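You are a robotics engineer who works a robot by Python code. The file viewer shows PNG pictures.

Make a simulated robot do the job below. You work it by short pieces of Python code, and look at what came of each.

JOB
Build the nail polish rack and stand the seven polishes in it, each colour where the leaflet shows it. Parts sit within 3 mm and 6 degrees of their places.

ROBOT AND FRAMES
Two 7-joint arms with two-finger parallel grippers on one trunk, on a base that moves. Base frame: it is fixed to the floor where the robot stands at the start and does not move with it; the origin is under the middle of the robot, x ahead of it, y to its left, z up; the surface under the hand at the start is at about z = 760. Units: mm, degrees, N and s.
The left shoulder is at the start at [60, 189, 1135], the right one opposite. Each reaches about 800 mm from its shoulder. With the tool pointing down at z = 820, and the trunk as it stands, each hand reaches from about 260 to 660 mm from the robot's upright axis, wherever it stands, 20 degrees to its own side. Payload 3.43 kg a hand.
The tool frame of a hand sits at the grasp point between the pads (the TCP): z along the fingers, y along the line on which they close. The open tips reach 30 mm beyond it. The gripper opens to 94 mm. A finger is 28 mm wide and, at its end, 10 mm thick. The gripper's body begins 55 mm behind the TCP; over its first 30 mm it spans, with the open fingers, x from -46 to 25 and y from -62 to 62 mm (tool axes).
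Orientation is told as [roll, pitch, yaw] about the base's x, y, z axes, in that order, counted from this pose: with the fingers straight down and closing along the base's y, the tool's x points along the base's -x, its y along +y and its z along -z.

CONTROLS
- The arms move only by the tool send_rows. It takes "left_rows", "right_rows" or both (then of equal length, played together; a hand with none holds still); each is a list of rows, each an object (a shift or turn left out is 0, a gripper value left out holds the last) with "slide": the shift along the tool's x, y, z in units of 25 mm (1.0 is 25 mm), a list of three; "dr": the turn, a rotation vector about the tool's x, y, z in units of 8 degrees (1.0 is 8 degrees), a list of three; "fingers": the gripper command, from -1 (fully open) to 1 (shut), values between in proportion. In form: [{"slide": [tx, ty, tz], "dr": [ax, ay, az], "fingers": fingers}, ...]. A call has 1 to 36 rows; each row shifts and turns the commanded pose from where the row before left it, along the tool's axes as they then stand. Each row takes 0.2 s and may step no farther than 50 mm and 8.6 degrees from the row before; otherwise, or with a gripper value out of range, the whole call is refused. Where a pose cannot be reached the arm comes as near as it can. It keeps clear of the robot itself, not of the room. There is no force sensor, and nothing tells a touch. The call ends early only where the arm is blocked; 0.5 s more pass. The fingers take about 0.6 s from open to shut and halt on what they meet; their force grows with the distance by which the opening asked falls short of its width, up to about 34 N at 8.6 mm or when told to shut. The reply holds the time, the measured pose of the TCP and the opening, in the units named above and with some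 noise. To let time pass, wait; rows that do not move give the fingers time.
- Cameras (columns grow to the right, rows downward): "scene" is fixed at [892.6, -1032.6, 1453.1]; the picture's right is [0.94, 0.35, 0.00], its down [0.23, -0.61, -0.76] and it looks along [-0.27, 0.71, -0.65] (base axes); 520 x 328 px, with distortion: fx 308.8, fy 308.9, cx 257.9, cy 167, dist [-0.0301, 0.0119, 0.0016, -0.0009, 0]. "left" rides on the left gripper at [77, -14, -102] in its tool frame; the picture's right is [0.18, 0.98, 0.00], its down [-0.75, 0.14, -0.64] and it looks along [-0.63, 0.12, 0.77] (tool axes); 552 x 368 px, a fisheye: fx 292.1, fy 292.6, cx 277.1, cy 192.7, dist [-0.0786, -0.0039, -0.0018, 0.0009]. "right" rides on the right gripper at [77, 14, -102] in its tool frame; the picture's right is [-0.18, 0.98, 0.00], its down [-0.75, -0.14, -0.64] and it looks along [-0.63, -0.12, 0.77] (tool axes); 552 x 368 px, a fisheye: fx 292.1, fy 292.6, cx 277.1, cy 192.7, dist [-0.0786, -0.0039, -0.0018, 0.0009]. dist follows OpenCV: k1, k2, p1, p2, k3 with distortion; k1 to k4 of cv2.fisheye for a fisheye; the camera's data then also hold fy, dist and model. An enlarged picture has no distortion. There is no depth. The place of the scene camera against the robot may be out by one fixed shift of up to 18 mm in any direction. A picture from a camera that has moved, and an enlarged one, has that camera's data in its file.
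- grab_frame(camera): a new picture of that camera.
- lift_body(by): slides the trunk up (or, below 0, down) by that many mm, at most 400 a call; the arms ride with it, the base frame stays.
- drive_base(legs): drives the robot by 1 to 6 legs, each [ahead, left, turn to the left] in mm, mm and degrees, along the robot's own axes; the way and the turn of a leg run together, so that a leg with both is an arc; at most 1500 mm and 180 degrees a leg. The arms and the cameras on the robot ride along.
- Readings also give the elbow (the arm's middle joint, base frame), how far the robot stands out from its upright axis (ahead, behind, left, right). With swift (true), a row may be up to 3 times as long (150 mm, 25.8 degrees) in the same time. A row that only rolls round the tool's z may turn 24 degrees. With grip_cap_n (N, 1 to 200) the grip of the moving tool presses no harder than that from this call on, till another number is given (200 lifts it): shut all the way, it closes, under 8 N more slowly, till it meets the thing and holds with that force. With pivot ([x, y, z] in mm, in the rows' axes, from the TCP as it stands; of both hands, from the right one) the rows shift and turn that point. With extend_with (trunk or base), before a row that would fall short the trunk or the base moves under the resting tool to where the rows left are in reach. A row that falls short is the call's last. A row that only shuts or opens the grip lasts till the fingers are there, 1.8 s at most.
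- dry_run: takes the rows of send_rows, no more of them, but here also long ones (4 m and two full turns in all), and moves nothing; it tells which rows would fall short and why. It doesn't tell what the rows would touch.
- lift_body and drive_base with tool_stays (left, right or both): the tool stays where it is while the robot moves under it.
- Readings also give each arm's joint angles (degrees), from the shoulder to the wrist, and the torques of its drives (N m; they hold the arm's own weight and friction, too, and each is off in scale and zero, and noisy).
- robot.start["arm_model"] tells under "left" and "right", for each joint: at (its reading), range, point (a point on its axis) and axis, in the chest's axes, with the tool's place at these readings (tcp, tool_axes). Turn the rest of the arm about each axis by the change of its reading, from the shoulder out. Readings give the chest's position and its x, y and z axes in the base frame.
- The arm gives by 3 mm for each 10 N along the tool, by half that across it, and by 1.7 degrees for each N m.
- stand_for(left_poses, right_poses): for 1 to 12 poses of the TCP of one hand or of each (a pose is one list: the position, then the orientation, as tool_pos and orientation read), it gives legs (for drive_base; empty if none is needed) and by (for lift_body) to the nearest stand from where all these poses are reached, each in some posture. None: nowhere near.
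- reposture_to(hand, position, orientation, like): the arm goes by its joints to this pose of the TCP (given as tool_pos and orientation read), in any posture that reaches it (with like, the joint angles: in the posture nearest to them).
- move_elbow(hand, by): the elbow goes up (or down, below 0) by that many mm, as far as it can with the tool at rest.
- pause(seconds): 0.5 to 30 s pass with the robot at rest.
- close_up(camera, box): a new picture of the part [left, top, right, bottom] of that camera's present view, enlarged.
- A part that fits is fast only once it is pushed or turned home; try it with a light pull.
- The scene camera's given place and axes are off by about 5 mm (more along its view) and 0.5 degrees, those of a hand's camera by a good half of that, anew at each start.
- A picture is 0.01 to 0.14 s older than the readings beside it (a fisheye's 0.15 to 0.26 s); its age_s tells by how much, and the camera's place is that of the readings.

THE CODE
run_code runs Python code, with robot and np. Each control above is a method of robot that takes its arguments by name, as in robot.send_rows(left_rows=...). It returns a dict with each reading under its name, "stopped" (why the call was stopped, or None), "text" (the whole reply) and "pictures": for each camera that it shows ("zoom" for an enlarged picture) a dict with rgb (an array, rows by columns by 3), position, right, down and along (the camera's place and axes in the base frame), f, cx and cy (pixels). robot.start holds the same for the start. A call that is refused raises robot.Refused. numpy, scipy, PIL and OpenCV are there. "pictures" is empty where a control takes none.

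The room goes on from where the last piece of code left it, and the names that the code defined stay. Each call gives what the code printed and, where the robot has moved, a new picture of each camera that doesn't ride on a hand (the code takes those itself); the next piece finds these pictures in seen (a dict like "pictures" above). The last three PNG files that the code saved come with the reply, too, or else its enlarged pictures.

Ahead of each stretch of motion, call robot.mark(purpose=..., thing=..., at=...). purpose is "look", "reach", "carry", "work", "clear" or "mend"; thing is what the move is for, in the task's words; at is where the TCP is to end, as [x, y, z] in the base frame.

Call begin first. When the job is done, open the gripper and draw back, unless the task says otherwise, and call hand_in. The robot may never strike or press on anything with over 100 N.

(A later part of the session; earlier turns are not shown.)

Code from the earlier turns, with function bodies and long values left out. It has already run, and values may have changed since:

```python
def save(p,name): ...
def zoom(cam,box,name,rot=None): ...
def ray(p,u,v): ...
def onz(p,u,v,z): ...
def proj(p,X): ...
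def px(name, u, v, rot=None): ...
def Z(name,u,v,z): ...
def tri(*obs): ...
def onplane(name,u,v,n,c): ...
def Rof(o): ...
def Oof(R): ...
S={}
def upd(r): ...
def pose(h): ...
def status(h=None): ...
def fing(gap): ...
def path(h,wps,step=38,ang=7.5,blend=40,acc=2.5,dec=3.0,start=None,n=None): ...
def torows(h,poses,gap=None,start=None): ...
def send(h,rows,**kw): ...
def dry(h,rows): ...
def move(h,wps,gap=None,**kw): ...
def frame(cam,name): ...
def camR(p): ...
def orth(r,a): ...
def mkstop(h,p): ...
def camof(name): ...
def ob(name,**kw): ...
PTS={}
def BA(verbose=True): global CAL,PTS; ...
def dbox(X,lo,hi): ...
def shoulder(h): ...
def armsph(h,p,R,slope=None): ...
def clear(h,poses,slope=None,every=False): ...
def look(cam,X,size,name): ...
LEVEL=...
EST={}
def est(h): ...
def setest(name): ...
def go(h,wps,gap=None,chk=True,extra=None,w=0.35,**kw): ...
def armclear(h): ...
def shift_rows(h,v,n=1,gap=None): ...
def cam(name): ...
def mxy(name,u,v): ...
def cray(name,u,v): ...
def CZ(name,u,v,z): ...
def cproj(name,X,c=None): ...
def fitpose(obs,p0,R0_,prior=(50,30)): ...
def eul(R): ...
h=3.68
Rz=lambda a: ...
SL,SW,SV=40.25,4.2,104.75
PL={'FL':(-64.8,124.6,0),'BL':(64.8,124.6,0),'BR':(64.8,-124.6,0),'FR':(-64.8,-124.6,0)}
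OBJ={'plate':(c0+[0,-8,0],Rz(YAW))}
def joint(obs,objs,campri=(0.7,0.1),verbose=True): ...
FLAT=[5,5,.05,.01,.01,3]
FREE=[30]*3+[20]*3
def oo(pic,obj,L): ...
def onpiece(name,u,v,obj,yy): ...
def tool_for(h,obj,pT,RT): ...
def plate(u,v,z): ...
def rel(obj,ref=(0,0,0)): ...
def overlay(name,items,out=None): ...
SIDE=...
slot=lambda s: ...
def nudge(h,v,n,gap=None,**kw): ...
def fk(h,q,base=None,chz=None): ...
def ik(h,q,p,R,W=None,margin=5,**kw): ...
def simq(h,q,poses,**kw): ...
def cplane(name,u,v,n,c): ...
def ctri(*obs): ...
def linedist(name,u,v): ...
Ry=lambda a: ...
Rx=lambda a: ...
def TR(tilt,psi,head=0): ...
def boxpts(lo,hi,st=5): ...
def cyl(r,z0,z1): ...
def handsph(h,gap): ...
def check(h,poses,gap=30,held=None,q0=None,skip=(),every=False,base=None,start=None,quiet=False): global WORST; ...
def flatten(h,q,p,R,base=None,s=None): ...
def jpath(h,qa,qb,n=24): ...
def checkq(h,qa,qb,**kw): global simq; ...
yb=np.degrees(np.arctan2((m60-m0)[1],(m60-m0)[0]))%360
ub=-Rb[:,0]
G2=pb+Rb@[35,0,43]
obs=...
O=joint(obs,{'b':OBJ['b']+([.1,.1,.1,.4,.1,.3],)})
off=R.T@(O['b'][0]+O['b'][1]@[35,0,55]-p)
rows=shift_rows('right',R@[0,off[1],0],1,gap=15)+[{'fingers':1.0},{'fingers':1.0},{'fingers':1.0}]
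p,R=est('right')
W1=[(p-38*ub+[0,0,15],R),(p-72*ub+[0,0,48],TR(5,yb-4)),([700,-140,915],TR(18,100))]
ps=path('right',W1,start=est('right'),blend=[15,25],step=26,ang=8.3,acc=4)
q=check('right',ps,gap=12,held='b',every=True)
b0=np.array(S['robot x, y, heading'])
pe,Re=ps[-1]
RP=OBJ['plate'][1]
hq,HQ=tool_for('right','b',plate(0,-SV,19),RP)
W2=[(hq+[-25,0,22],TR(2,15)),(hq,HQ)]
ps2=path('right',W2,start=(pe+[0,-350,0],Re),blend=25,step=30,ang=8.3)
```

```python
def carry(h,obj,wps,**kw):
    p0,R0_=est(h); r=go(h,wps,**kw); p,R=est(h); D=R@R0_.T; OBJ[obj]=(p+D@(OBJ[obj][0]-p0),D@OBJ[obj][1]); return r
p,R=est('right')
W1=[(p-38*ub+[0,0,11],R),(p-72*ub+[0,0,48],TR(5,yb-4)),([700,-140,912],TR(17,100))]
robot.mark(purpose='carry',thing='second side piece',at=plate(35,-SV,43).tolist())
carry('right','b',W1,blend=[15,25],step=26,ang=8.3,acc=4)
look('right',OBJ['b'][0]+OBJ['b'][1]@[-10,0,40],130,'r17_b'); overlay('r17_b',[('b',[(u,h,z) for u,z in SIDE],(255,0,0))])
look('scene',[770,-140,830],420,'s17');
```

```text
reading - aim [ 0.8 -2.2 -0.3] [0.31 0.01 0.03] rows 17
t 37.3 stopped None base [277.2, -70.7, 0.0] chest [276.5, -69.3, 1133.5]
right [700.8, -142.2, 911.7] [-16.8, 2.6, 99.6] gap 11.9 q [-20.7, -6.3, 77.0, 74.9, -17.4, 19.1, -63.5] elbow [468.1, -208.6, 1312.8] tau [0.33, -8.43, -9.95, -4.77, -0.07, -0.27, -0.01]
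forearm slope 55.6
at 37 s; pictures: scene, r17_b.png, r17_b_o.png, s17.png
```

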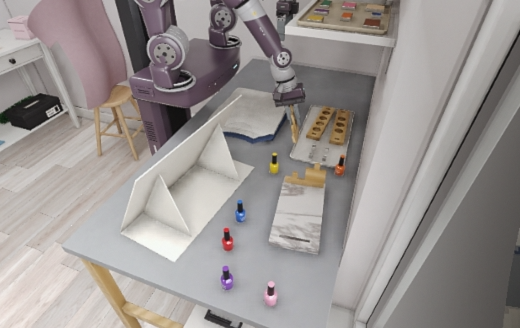

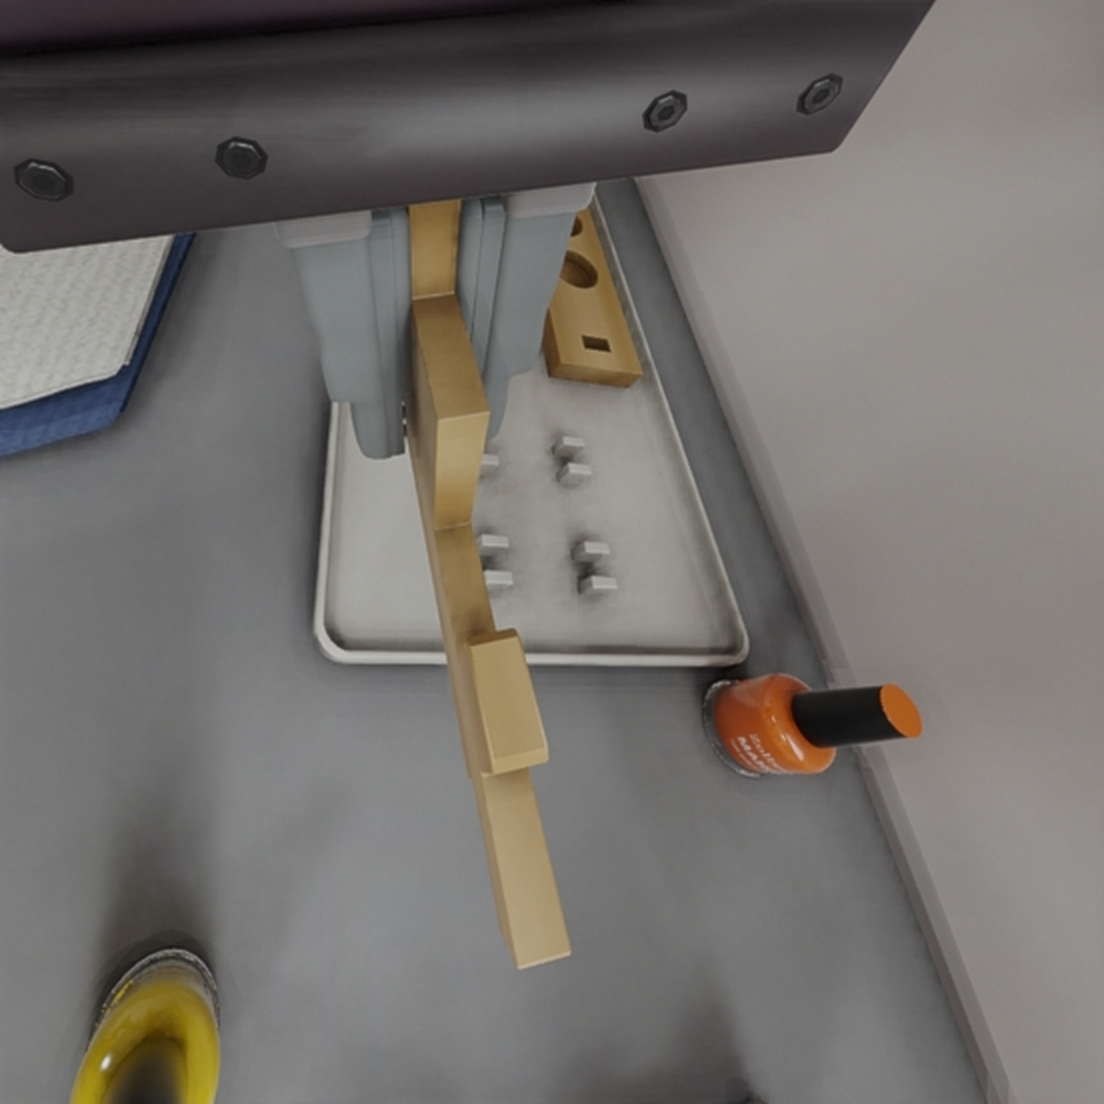

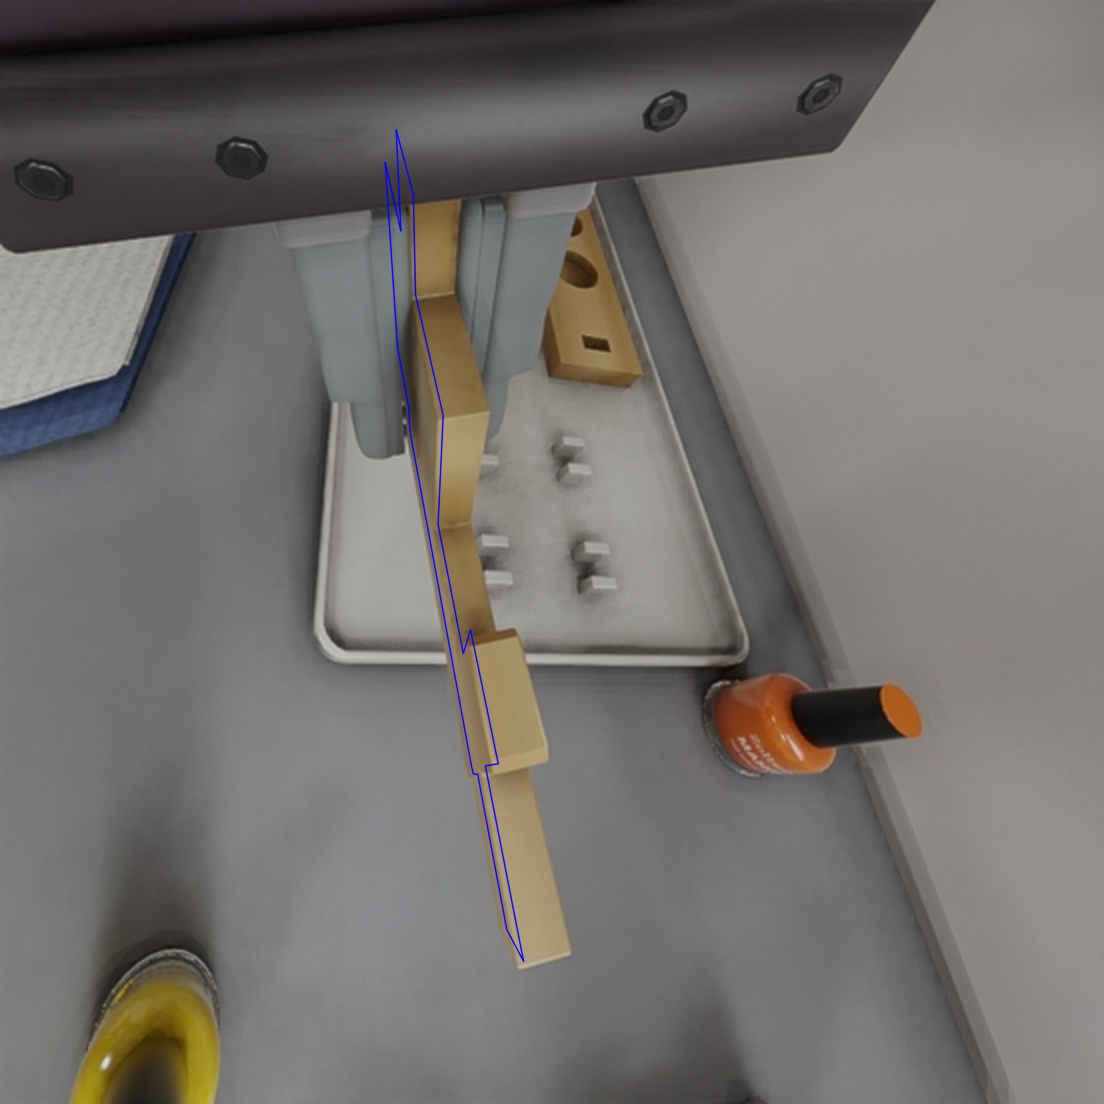

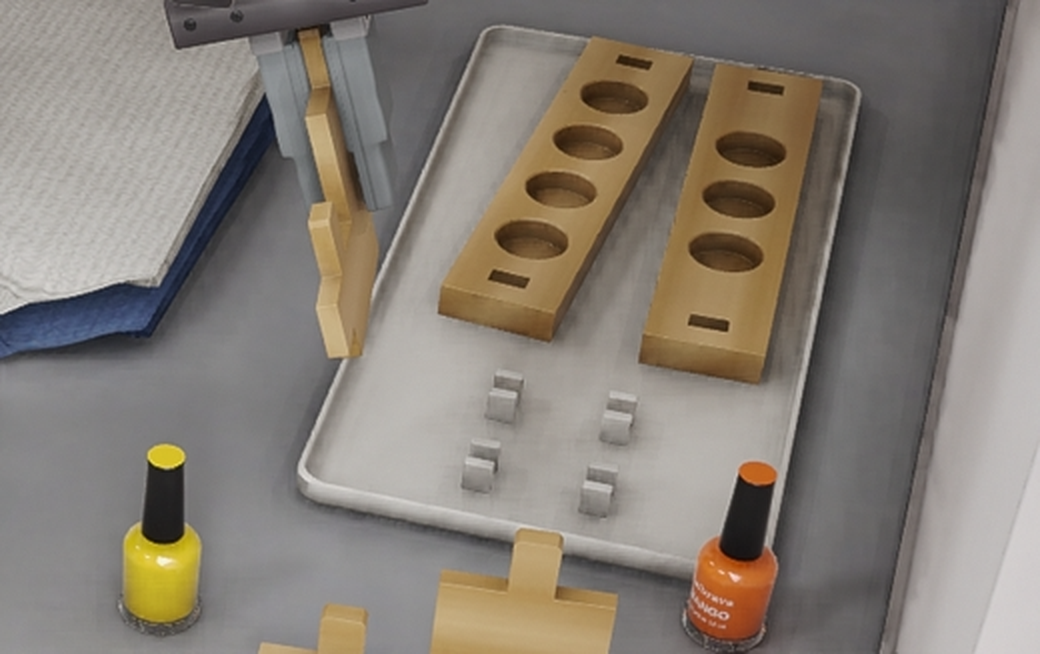

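```python
def drive(legs,held=None):
    b0=np.array(S['robot x, y, heading']); r=upd(robot.drive_base(legs=legs)); b1=np.array(S['robot x, y, heading'])
    D=Rz(b1[2]-b0[2]); mv=lambda p:np.r_[b1[:2],0]+D@(p-np.r_[b0[:2],0])
    for k in list(EST): EST[k]=(mv(EST[k][0]),D@EST[k][1])
    if held: OBJ[held]=(mv(OBJ[held][0]),D@OBJ[held][1])
    status()
b0=np.array(S['robot x, y, heading']); pe,Re=est('right'); pl,Rl=pose('left')
for dy in range(0,-371,-74):
    check('right',[(pe+[0,dy,0],Re)],gap=12,held='b',base=b0+[0,dy,0])
check('left',[(pl+[0,-370,0],Rl)],gap=94,base=b0+[0,-370,0])
robot.mark(purpose='carry',thing='second side piece',at=(pe+[0,-370,0]).tolist())
drive([[0,-370,0]],held='b'); print(est('right')[0])
frame('left','left18'); frame('right','right18');
```

```text
rows 1 max err 0.0 end q [-21.  -6.  77.  74. -18.  19. -63.] slope 56 | near: {'wallshelf': (42, 0)}
rows 1 max err 0.0 end q [-21.  -6.  77.  74. -18.  19. -63.] slope 56 | near: {'wallshelf': (42, 0), 'held-yellow': (44, 0)}
rows 1 max err 0.0 end q [-21.  -6.  77.  74. -18.  19. -63.] slope 56 | near: {'held-a': (39, 0), 'held-yellow': (39, 0)}
rows 1 max err 0.0 end q [-21.  -6.  77.  74. -18.  19. -63.] slope 56 | near: {}
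rows 1 max err 0.0 end q [-21.  -6.  77.  74. -18.  19. -63.] slope 56 | near: {}
rows 1 max err 0.0 end q [-21.  -6.  77.  74. -18.  19. -63.] slope 56 | near: {}
rows 1 max err 0.0 end q [ 20.  -5.   3. 136.  -0.  46. -20.] slope 44 | near: {}
t 39.8 stopped None base [276.2, -440.6, 0.2] chest [276.7, -441.6, 1134.2]
left [554.5, -170.5, 1083.8] [0.0, 0.2, 0.1] gap 93.9 q [20.5, -4.9, 2.7, 136.1, -0.1, 46.1, -20.4] elbow [350.8, -248.1, 1455.1] tau [1.46, -6.44, -5.33, -4.69, 0.16, -0.03, 0.24]
right [701.5, -515.3, 912.0] [-16.7, 2.6, 99.7] gap 11.9 q [-20.7, -6.3, 77.0, 74.8, -17.5, 19.2, -63.5] elbow [474.2, -580.1, 1313.8] tau [0.32, -8.64, -9.59, -4.53, -0.19, -0.24, 0.0]
[ 699.5 -509.2  911.9]
at 40 s; pictures: scene, left18.png, right18.png
```

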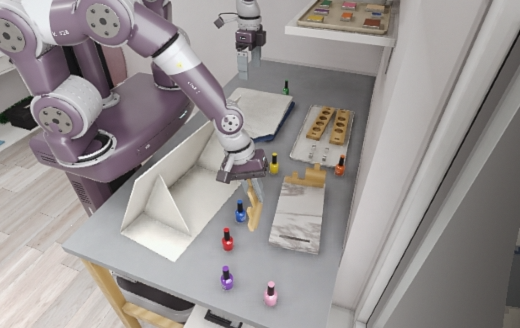

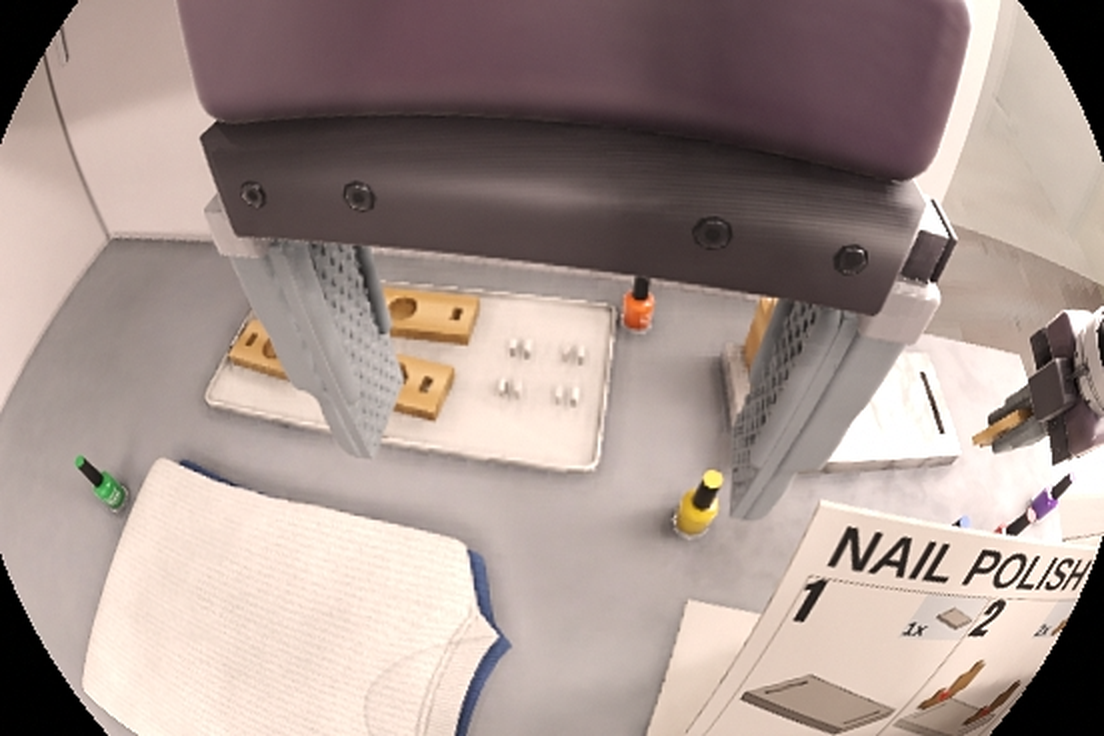

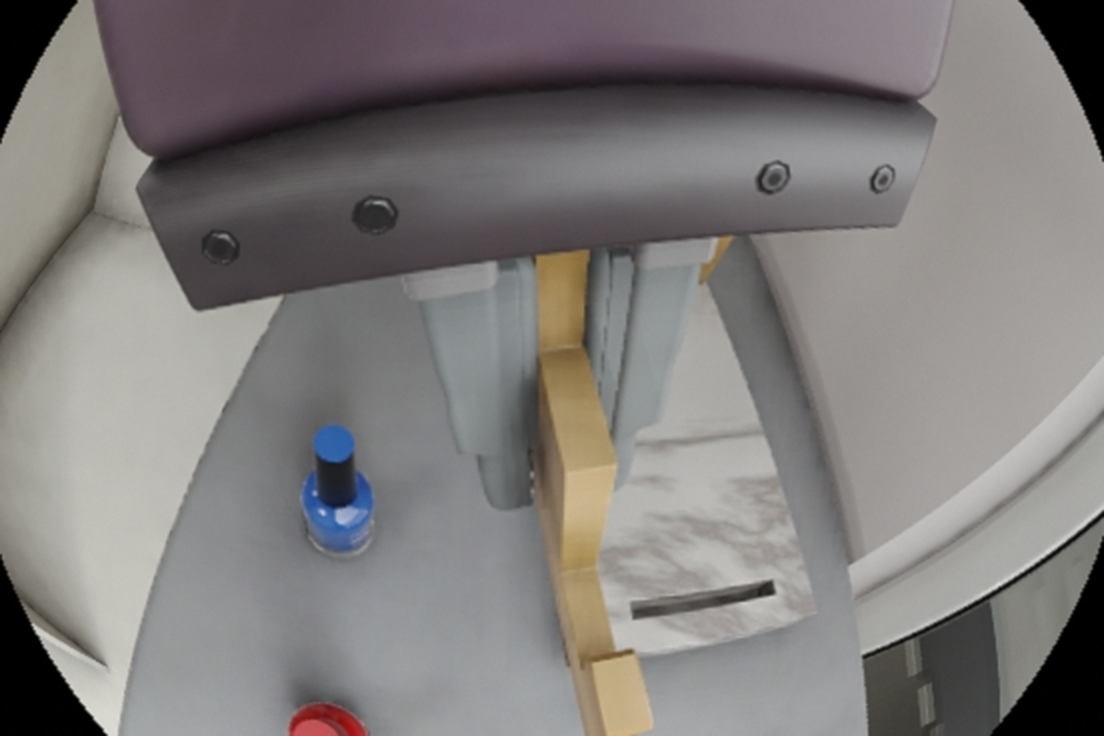

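```python
look('right',[760,-510,800],230,'r18_a'); look('left',[760,-420,800],330,'l18_a'); look('left',[760,40,790],330,'l18_b');
```

```text
at 40 s; pictures: r18_a.png, l18_a.png, l18_b.png
```

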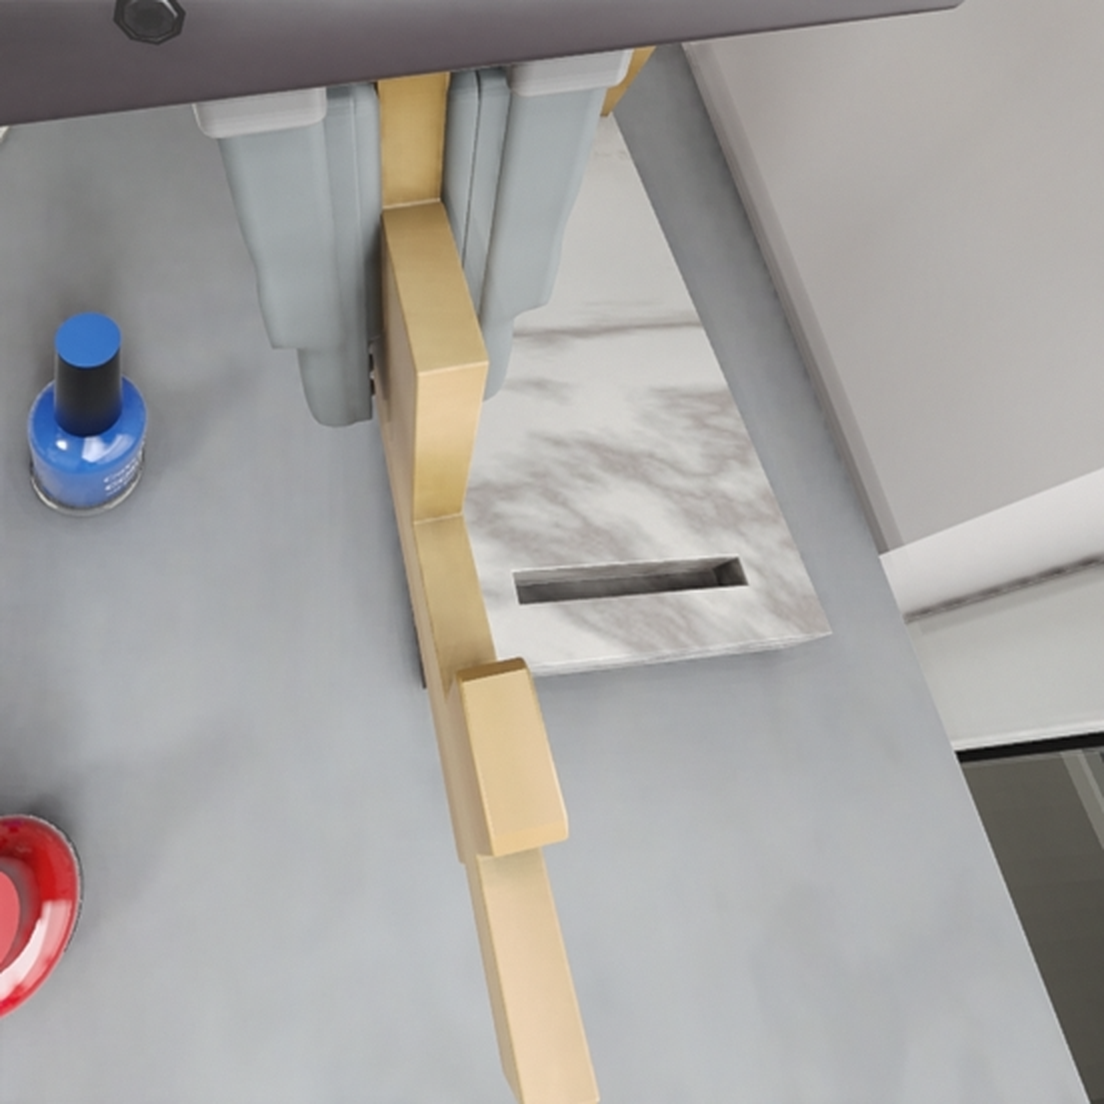

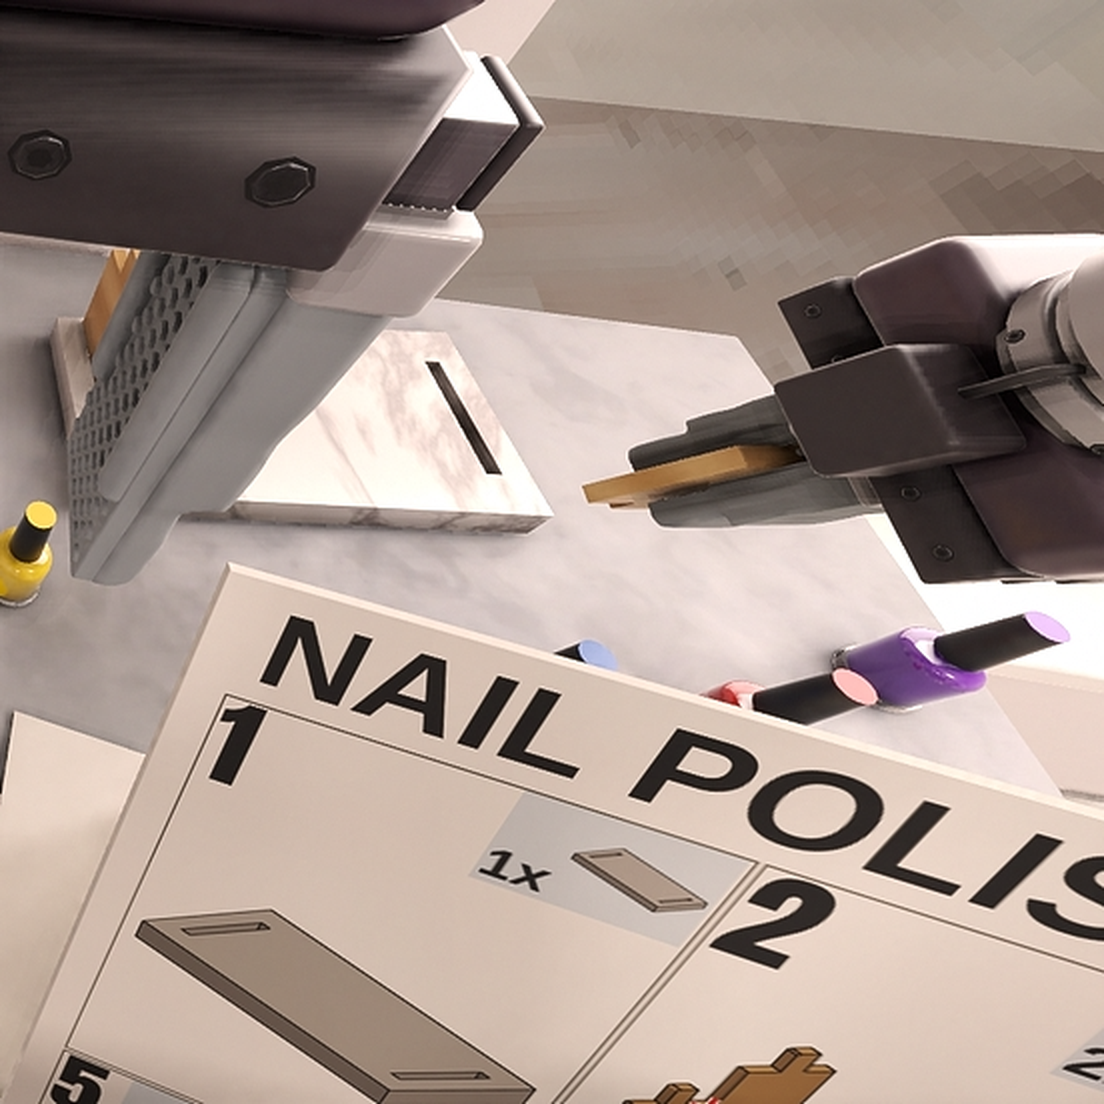

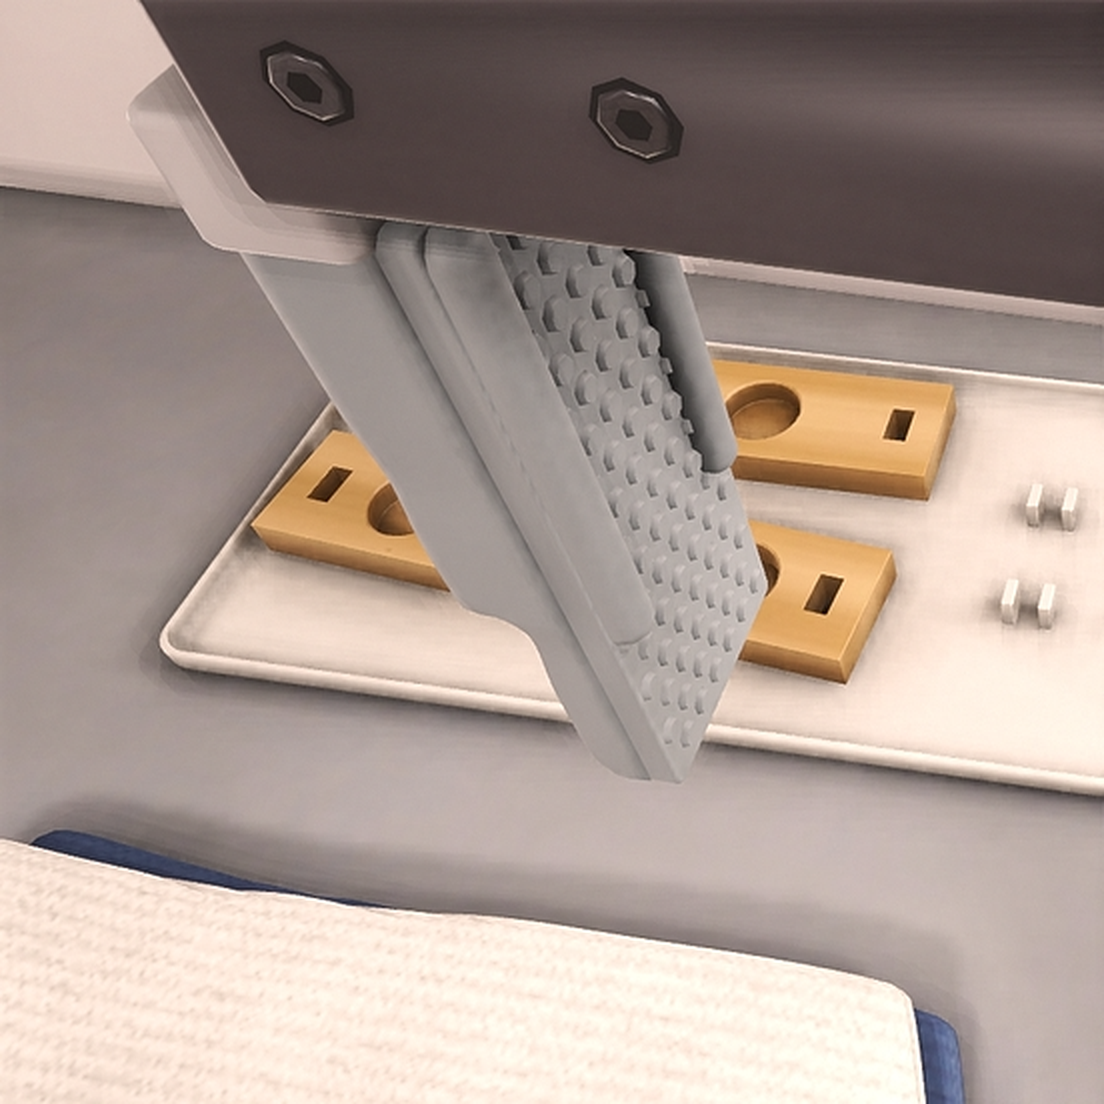

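```python
ob('r18_a',t2fl=(513,573),t2fr=(518,605),t2bl=(738,556),t2br=(748,585),BR2=(832,632),blue=(88,340))
ob('s5_base',BR2=(658,611),FR2=(292,541),t2fr=(367,520),t2br=(589,562),t2bl=(592,542),t2fl=(371,502))
ob('l18_a',FR2=(553,515),BR2=(446,333),t2fl=(487,473),t2fr=(502,473),t2bl=(426,362),t2br=(438,362),yellow=(41,515),red=(855,686),purple=(1047,627),leafTL=(226,572),leafC=(13,712),fBn=(72,576))
ob('s_pol',purple=(392,408))
ob('l18_b',q4FL=(251,525),q4BL=(333,430),q4BR=(892,550),q4FR=(842,660),q3BR=(953,384),q3FR=(925,477),q4nFL=(805,610),q4nFR=(826,613),q4nBR=(843,579),q4nBL=(822,575),q3nFL=(882,438),q3nFR=(902,441),q3nBR=(914,411),q3nBL=(894,409),fAn=(682,782),fAf=(767,589))
LEVEL[0]+=['t2fl','t2fr','t2bl','t2br','BR2','FR2']; LEVEL[1]+=['purple']
BA()
cur=dict(FL='FL2',BL='BL2',BR='BR2',FR='FR2',s2fl='t2fl',s2fr='t2fr',s2bl='t2bl',s2br='t2br')
def kabsch2(A,B):
    A=np.array(A,float);B=np.array(B,float); a=A.mean(0);b=B.mean(0); H=(A-a)[:,:2].T@(B-b)[:,:2]; th=np.degrees(np.arctan2(H[0,1]-H[1,0],H[0,0]+H[1,1])); R=Rz(th); return b-R@a,R
OBJ['plate']=kabsch2([PL[k] for k in cur],[PTS[v] for v in cur.values()]); RP=OBJ['plate'][1]; print(OBJ['plate'][0],eul(RP)); OBJ['a']=(plate(0,SV,0),RP)
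old=est('right'); setest('r18_a'); p,R=est('right'); D=R@old[1].T; OBJ['b']=(p+D@(OBJ['b'][0]-old[0]),D@OBJ['b'][1]); print(p,Oof(R))
hq,HQ=tool_for('right','b',plate(0,-SV,20),RP); print(hq,Oof(HQ))
W2=[(hq+[-22,0,22],TR(2,14)),(hq,HQ)]
check('right',path('right',W2,start=est('right'),blend=25,step=30,ang=8.3),gap=12,held='b')
robot.mark(purpose='carry',thing='second side piece',at=(hq-[0,0,20]).tolist())
carry('right','b',W2,blend=25,step=30,ang=8.3)
look('right',plate(-10,-SV,25),120,'r19_b'); look('scene',plate(0,-SV,25),170,'s19_b');
```

```text
errors scene/right/left
 [[ 7.27 12.52 -6.05  0.21  0.04 -0.01]
 [-4.93 -0.85  3.95  0.05  0.1   0.03]
 [ 0.9   0.69 -3.04 -0.11  0.06  0.12]] 
sd
 [[1.81 1.34 1.74 0.07 0.09 0.07]
 [0.33 0.24 0.75 0.08 0.08 0.07]
 [0.49 0.48 0.98 0.09 0.09 0.08]] finger [-0.37  1.16  0.01]
rms 0.42 [('s_tray', 'sh3BL', array([0.3, 2.5]))]
[ 802.5 -418.8  783.6] [0.  0.  7.4]
[ 701.3 -514.2  911.7] [-16.7   2.6  99.7]
[ 851.1 -518.1  846.2] [0.1 0.  7.6]
rows 15 max err 0.3 end q [-12.  59.  25.  46.   0.  50.   4.] slope 40 | near: {'wall': (43, 14), 'plate': (32, 14), 'held-table': (26, 14), 'held-plate': (6, 14)}
reading - aim [-0.46 -2.73 -0.83] [-0.39 -0.16 -0.09] rows 15
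t 43.1 stopped None base [276.2, -440.5, 0.2] chest [277.4, -443.7, 1134.1]
right [850.6, -520.8, 845.4] [-0.3, -0.1, 7.5] gap 11.9 q [-12.3, 55.9, 32.3, 40.3, -0.3, 51.3, 5.1] elbow [621.9, -568.9, 1194.5] tau [-0.1, -16.66, -10.08, -5.04, -0.06, -0.04, -0.06]
forearm slope 38.5
at 43 s; pictures: scene, r19_b.png, s19_b.png
```

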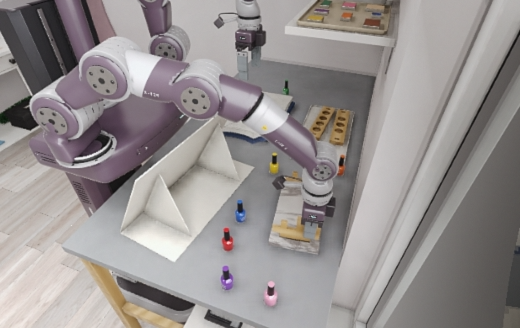

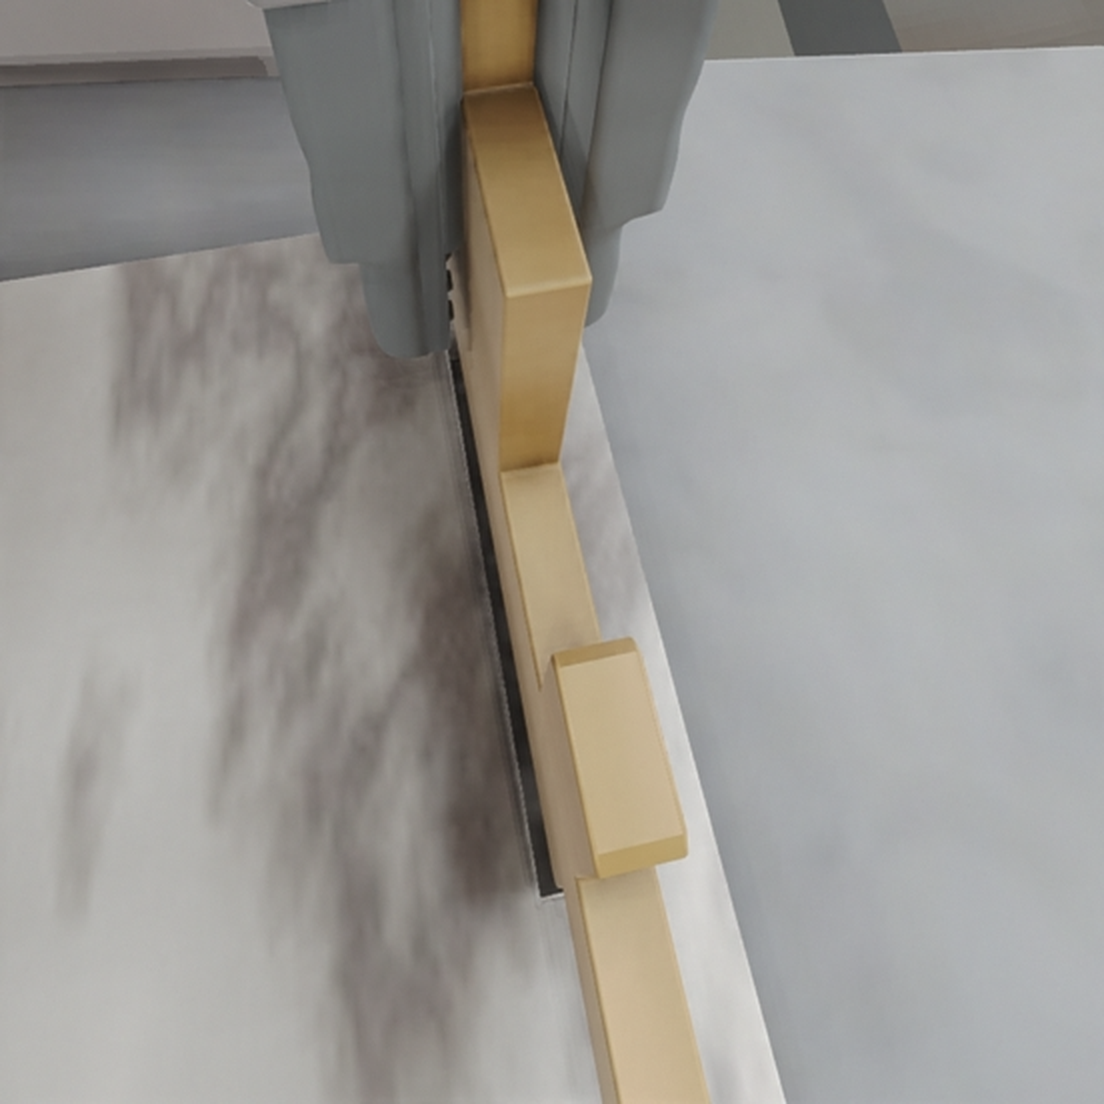

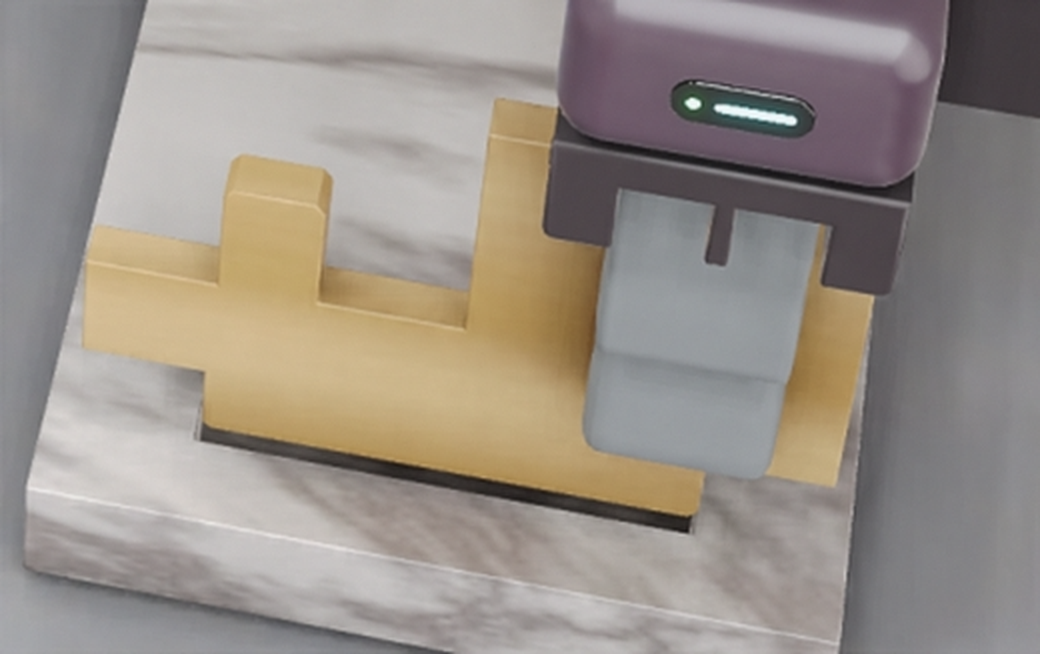

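```python
obs=oo('s19_b','plate',[('FR',(27,488)),('BR',(841,642)),('s2fr',(199,439)),('s2br',(691,533))])+oo('s7_a','plate',[('FL',(76,340)),('BL',(843,458)),('s1fr',(200,456)),('s1br',(682,532))])
obs+=oo('r19_b','plate',[('s2fl',(540,897))])
obs+=oo('r19_b','b',[((0,h,67.4),(507,298)),((0,-h,67.4),(590,282)),((23,h,67.4),(465,95)),((23,-h,67.4),(535,84)),((0,h,21.4),(501,472)),((0,-h,21.4),(559,463)),((-38.8,h,21.4),(577,880))])
obs+=oo('s19_b','b',[((-60,-h,0),(83,347)),((-60,-h,21.4),(86,260)),((-60,h,21.4),(92,225)),((0,-h,21.4),(466,329)),((0,-h,67.4),(488,137)),((0,h,67.4),(496,98)),((-38.8,-h,21.4),(218,284)),((-23,-h,21.4),(317,302)),((60,-h,0),(835,486)),((-39.8,-h,0),(205,371))])
O=joint(obs,{'plate':OBJ['plate']+(FLAT,),'b':OBJ['b']+(FREE,)}); OBJ.update(O); setest('r19_b'); rel('b',(0,-SV,14))
overlay('r19_b',[('plate',slot('s2'),(0,0,255)),('plate',[PL[k] for k in('FL','BL','BR','FR')],(0,0,255)),('b',[(u,h,z) for u,z in SIDE],(255,0,0))])
```

```text
rms px 1.36 []
plate [ 802.66 -419.23  783.62] [ 0.   -0.    7.48] sd [0.12 0.17 0.05 0.01 0.01 0.06]
b [ 816.78 -524.64  802.76] [-0.24 -0.08  7.35] sd [0.14 0.3  0.36 0.22 0.18 0.2 ]
b in plate frame, less aim: [ 0.29 -1.6   5.15] angles [-0.24 -0.08 -0.13]
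at 43 s; pictures: r19_b_o.png
```

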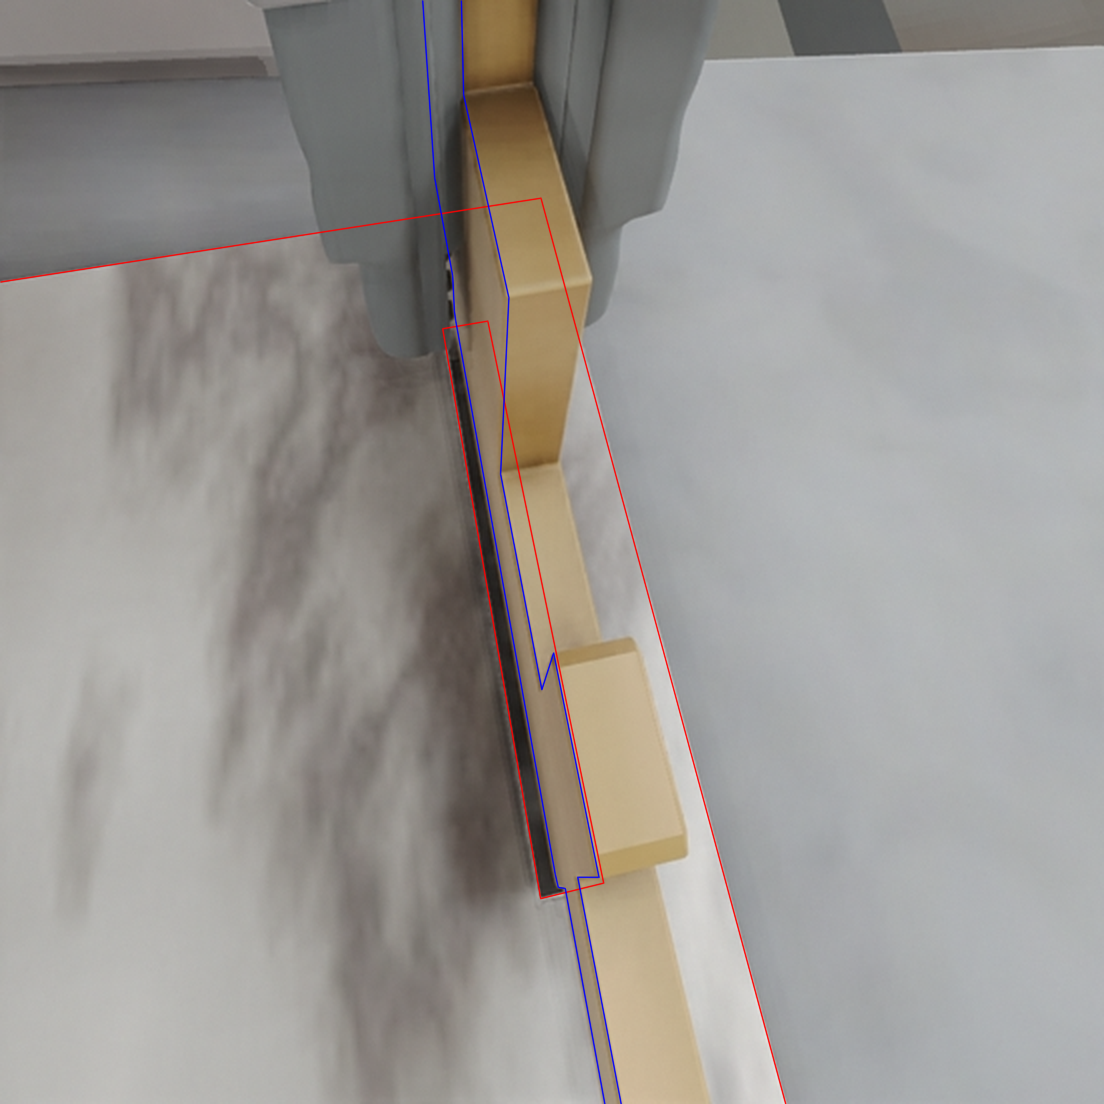

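```python
RP=OBJ['plate'][1]
d=RP@[-0.3,1.7,-3.0]; nudge('right',d,2); OBJ['b']=(OBJ['b'][0]+d,OBJ['b'][1])
look('right',plate(-10,-SV,25),120,'r20_b'); look('scene',plate(0,-SV,25),170,'s20_b');
```

```text
reading - aim [ 0.53 -1.06  1.37] [0.45 0.17 0.07]
t 44.1 stopped None base [276.2, -440.5, 0.2] chest [277.5, -443.7, 1133.9]
right [851.5, -519.5, 843.8] [0.2, 0.0, 7.6] gap 11.9 q [-12.4, 57.7, 28.6, 43.1, 0.2, 50.5, 4.8] elbow [626.5, -569.3, 1194.9] tau [0.26, -16.07, -10.44, -5.31, 0.01, 0.05, -0.03]
at 44 s; pictures: scene, r20_b.png, s20_b.png
```

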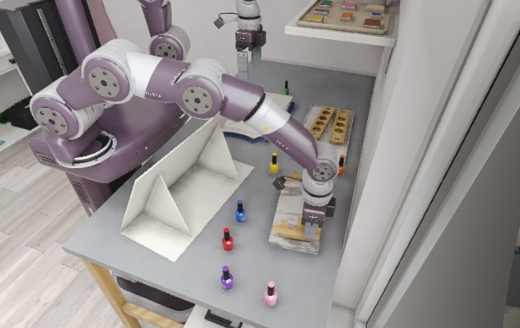

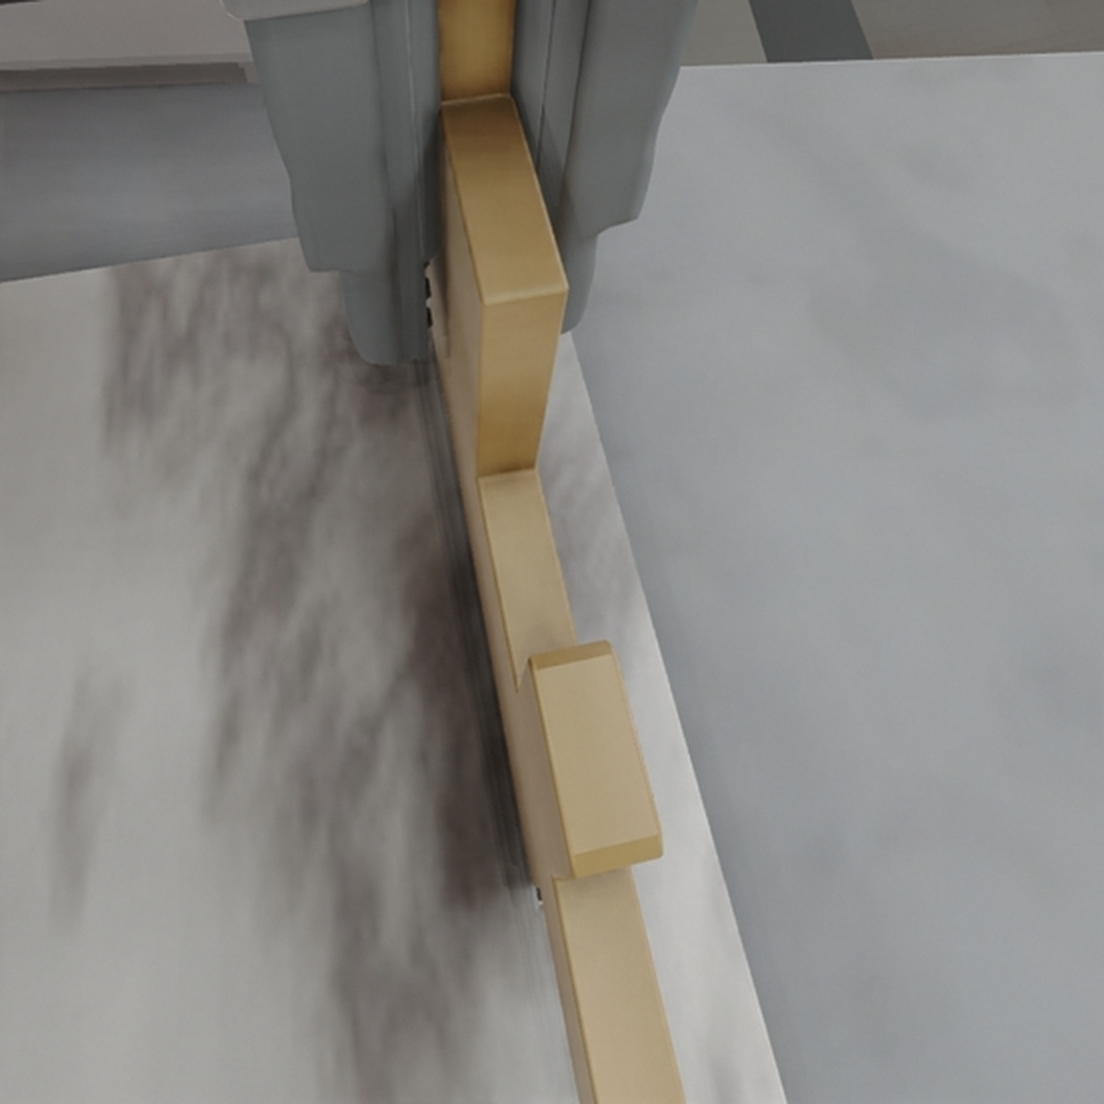

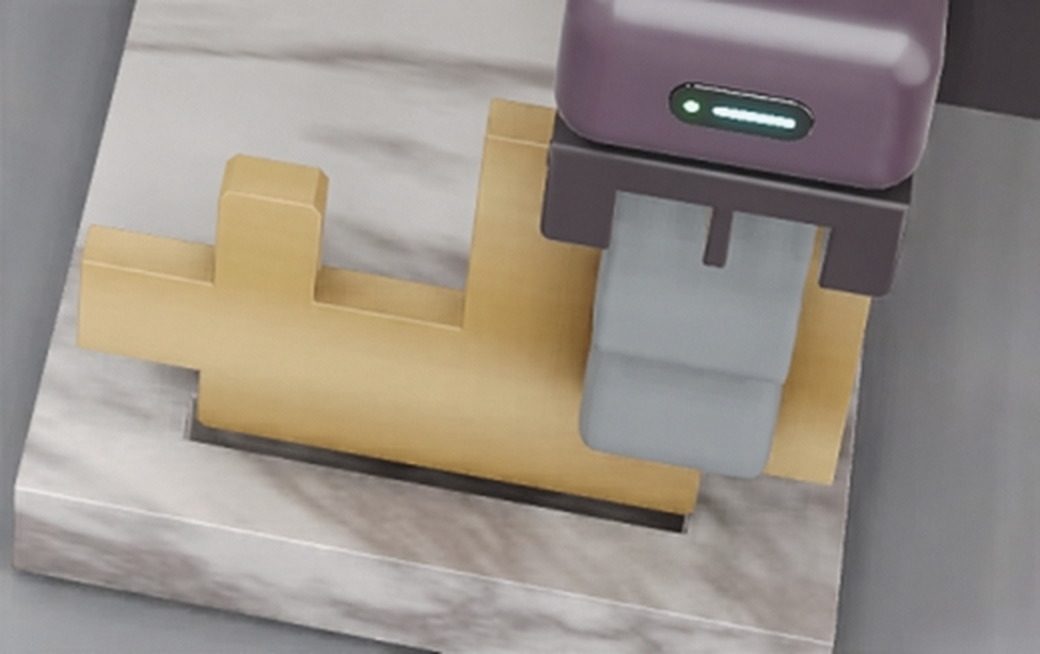

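```python
obs=oo('s20_b','plate',[('FR',(17,487)),('BR',(834,642)),('s2fr',(189,438)),('s2br',(684,533))])+oo('s7_a','plate',[('FL',(76,340)),('BL',(843,458)),('s1fr',(200,456)),('s1br',(682,532))])
obs+=oo('r20_b','plate',[('s2fl',(538,901))])
obs+=oo('r20_b','b',[((0,h,67.4),(484,305)),((0,-h,67.4),(567,290)),((23,h,67.4),(442,104)),((23,-h,67.4),(512,94)),((0,h,21.4),(479,478)),((0,-h,21.4),(537,469)),((-38.8,h,21.4),(553,879))])
obs+=oo('s20_b','b',[((-60,-h,0),(78,345)),((-60,-h,21.4),(82,259)),((-60,h,21.4),(88,225)),((0,-h,21.4),(462,328)),((0,-h,67.4),(485,138)),((0,h,67.4),(492,99)),((-38.8,-h,21.4),(214,283)),((-23,-h,21.4),(313,301)),((60,-h,0),(832,485)),((-39.8,-h,0),(200,370))])
O=joint(obs,{'plate':OBJ['plate']+(FLAT,),'b':OBJ['b']+(FREE,)}); OBJ.update(O); setest('r20_b'); rel('b',(0,-SV,14))
overlay('r20_b',[('plate',slot('s2'),(0,0,255)),('plate',[PL[k] for k in('FL','BL','BR','FR')],(0,0,255)),('b',[(u,h,z) for u,z in SIDE],(255,0,0))])
```

```text
rms px 1.26 []
plate [ 802.59 -419.07  783.62] [ 0.   -0.    7.46] sd [0.12 0.16 0.05 0.01 0.01 0.06]
b [ 817.15 -522.2   800.37] [0.18 0.   7.38] sd [0.14 0.33 0.4  0.23 0.18 0.21]
b in plate frame, less aim: [1.03 0.6  2.76] angles [ 0.18  0.   -0.09]
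at 44 s; pictures: r20_b_o.png
```

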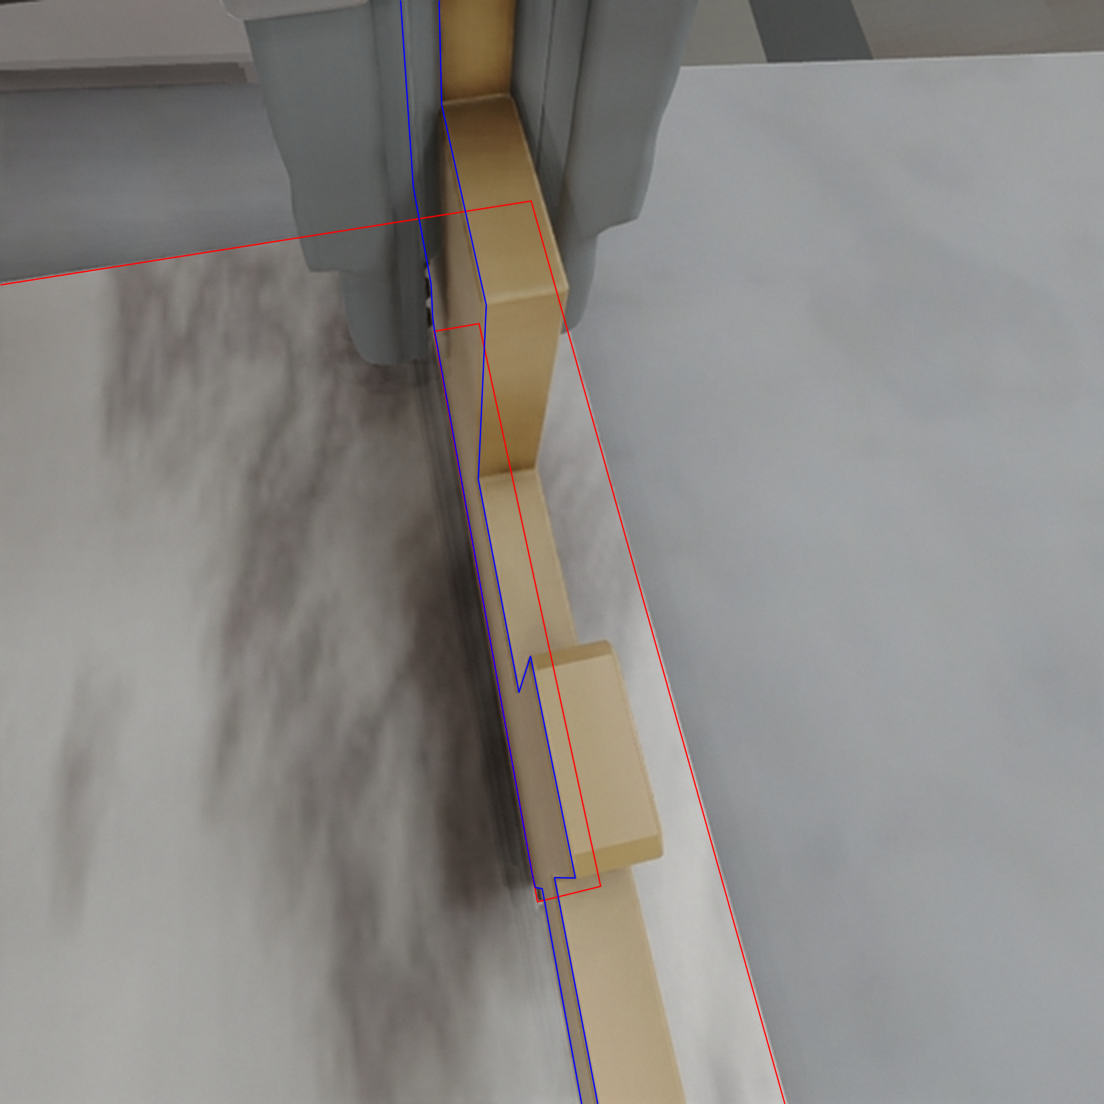

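```python
RP=OBJ['plate'][1]
rows=shift_rows('right',RP@[-0.8,-0.6,-0.8],1)+shift_rows('right',[0,0,-7],4); send('right',rows); status('right'); print(pose('right')[0]-est('right')[0])
look('right',plate(-10,-SV,25),120,'r21_b'); look('scene',plate(0,-SV,25),170,'s21_b');
```

```text
t 46.2 stopped None base [276.2, -440.5, 0.2] chest [277.8, -444.0, 1133.9]
right [849.9, -519.6, 835.7] [0.0, 0.0, 7.5] gap 11.9 q [-12.4, 58.2, 29.0, 43.1, 0.0, 49.6, 5.0] elbow [624.8, -567.8, 1192.0] tau [-1.2, -17.09, -10.27, -4.9, 0.28, 0.1, -0.02]
[-1.4 -1.   0.7]
at 46 s; pictures: scene, r21_b.png, s21_b.png
```

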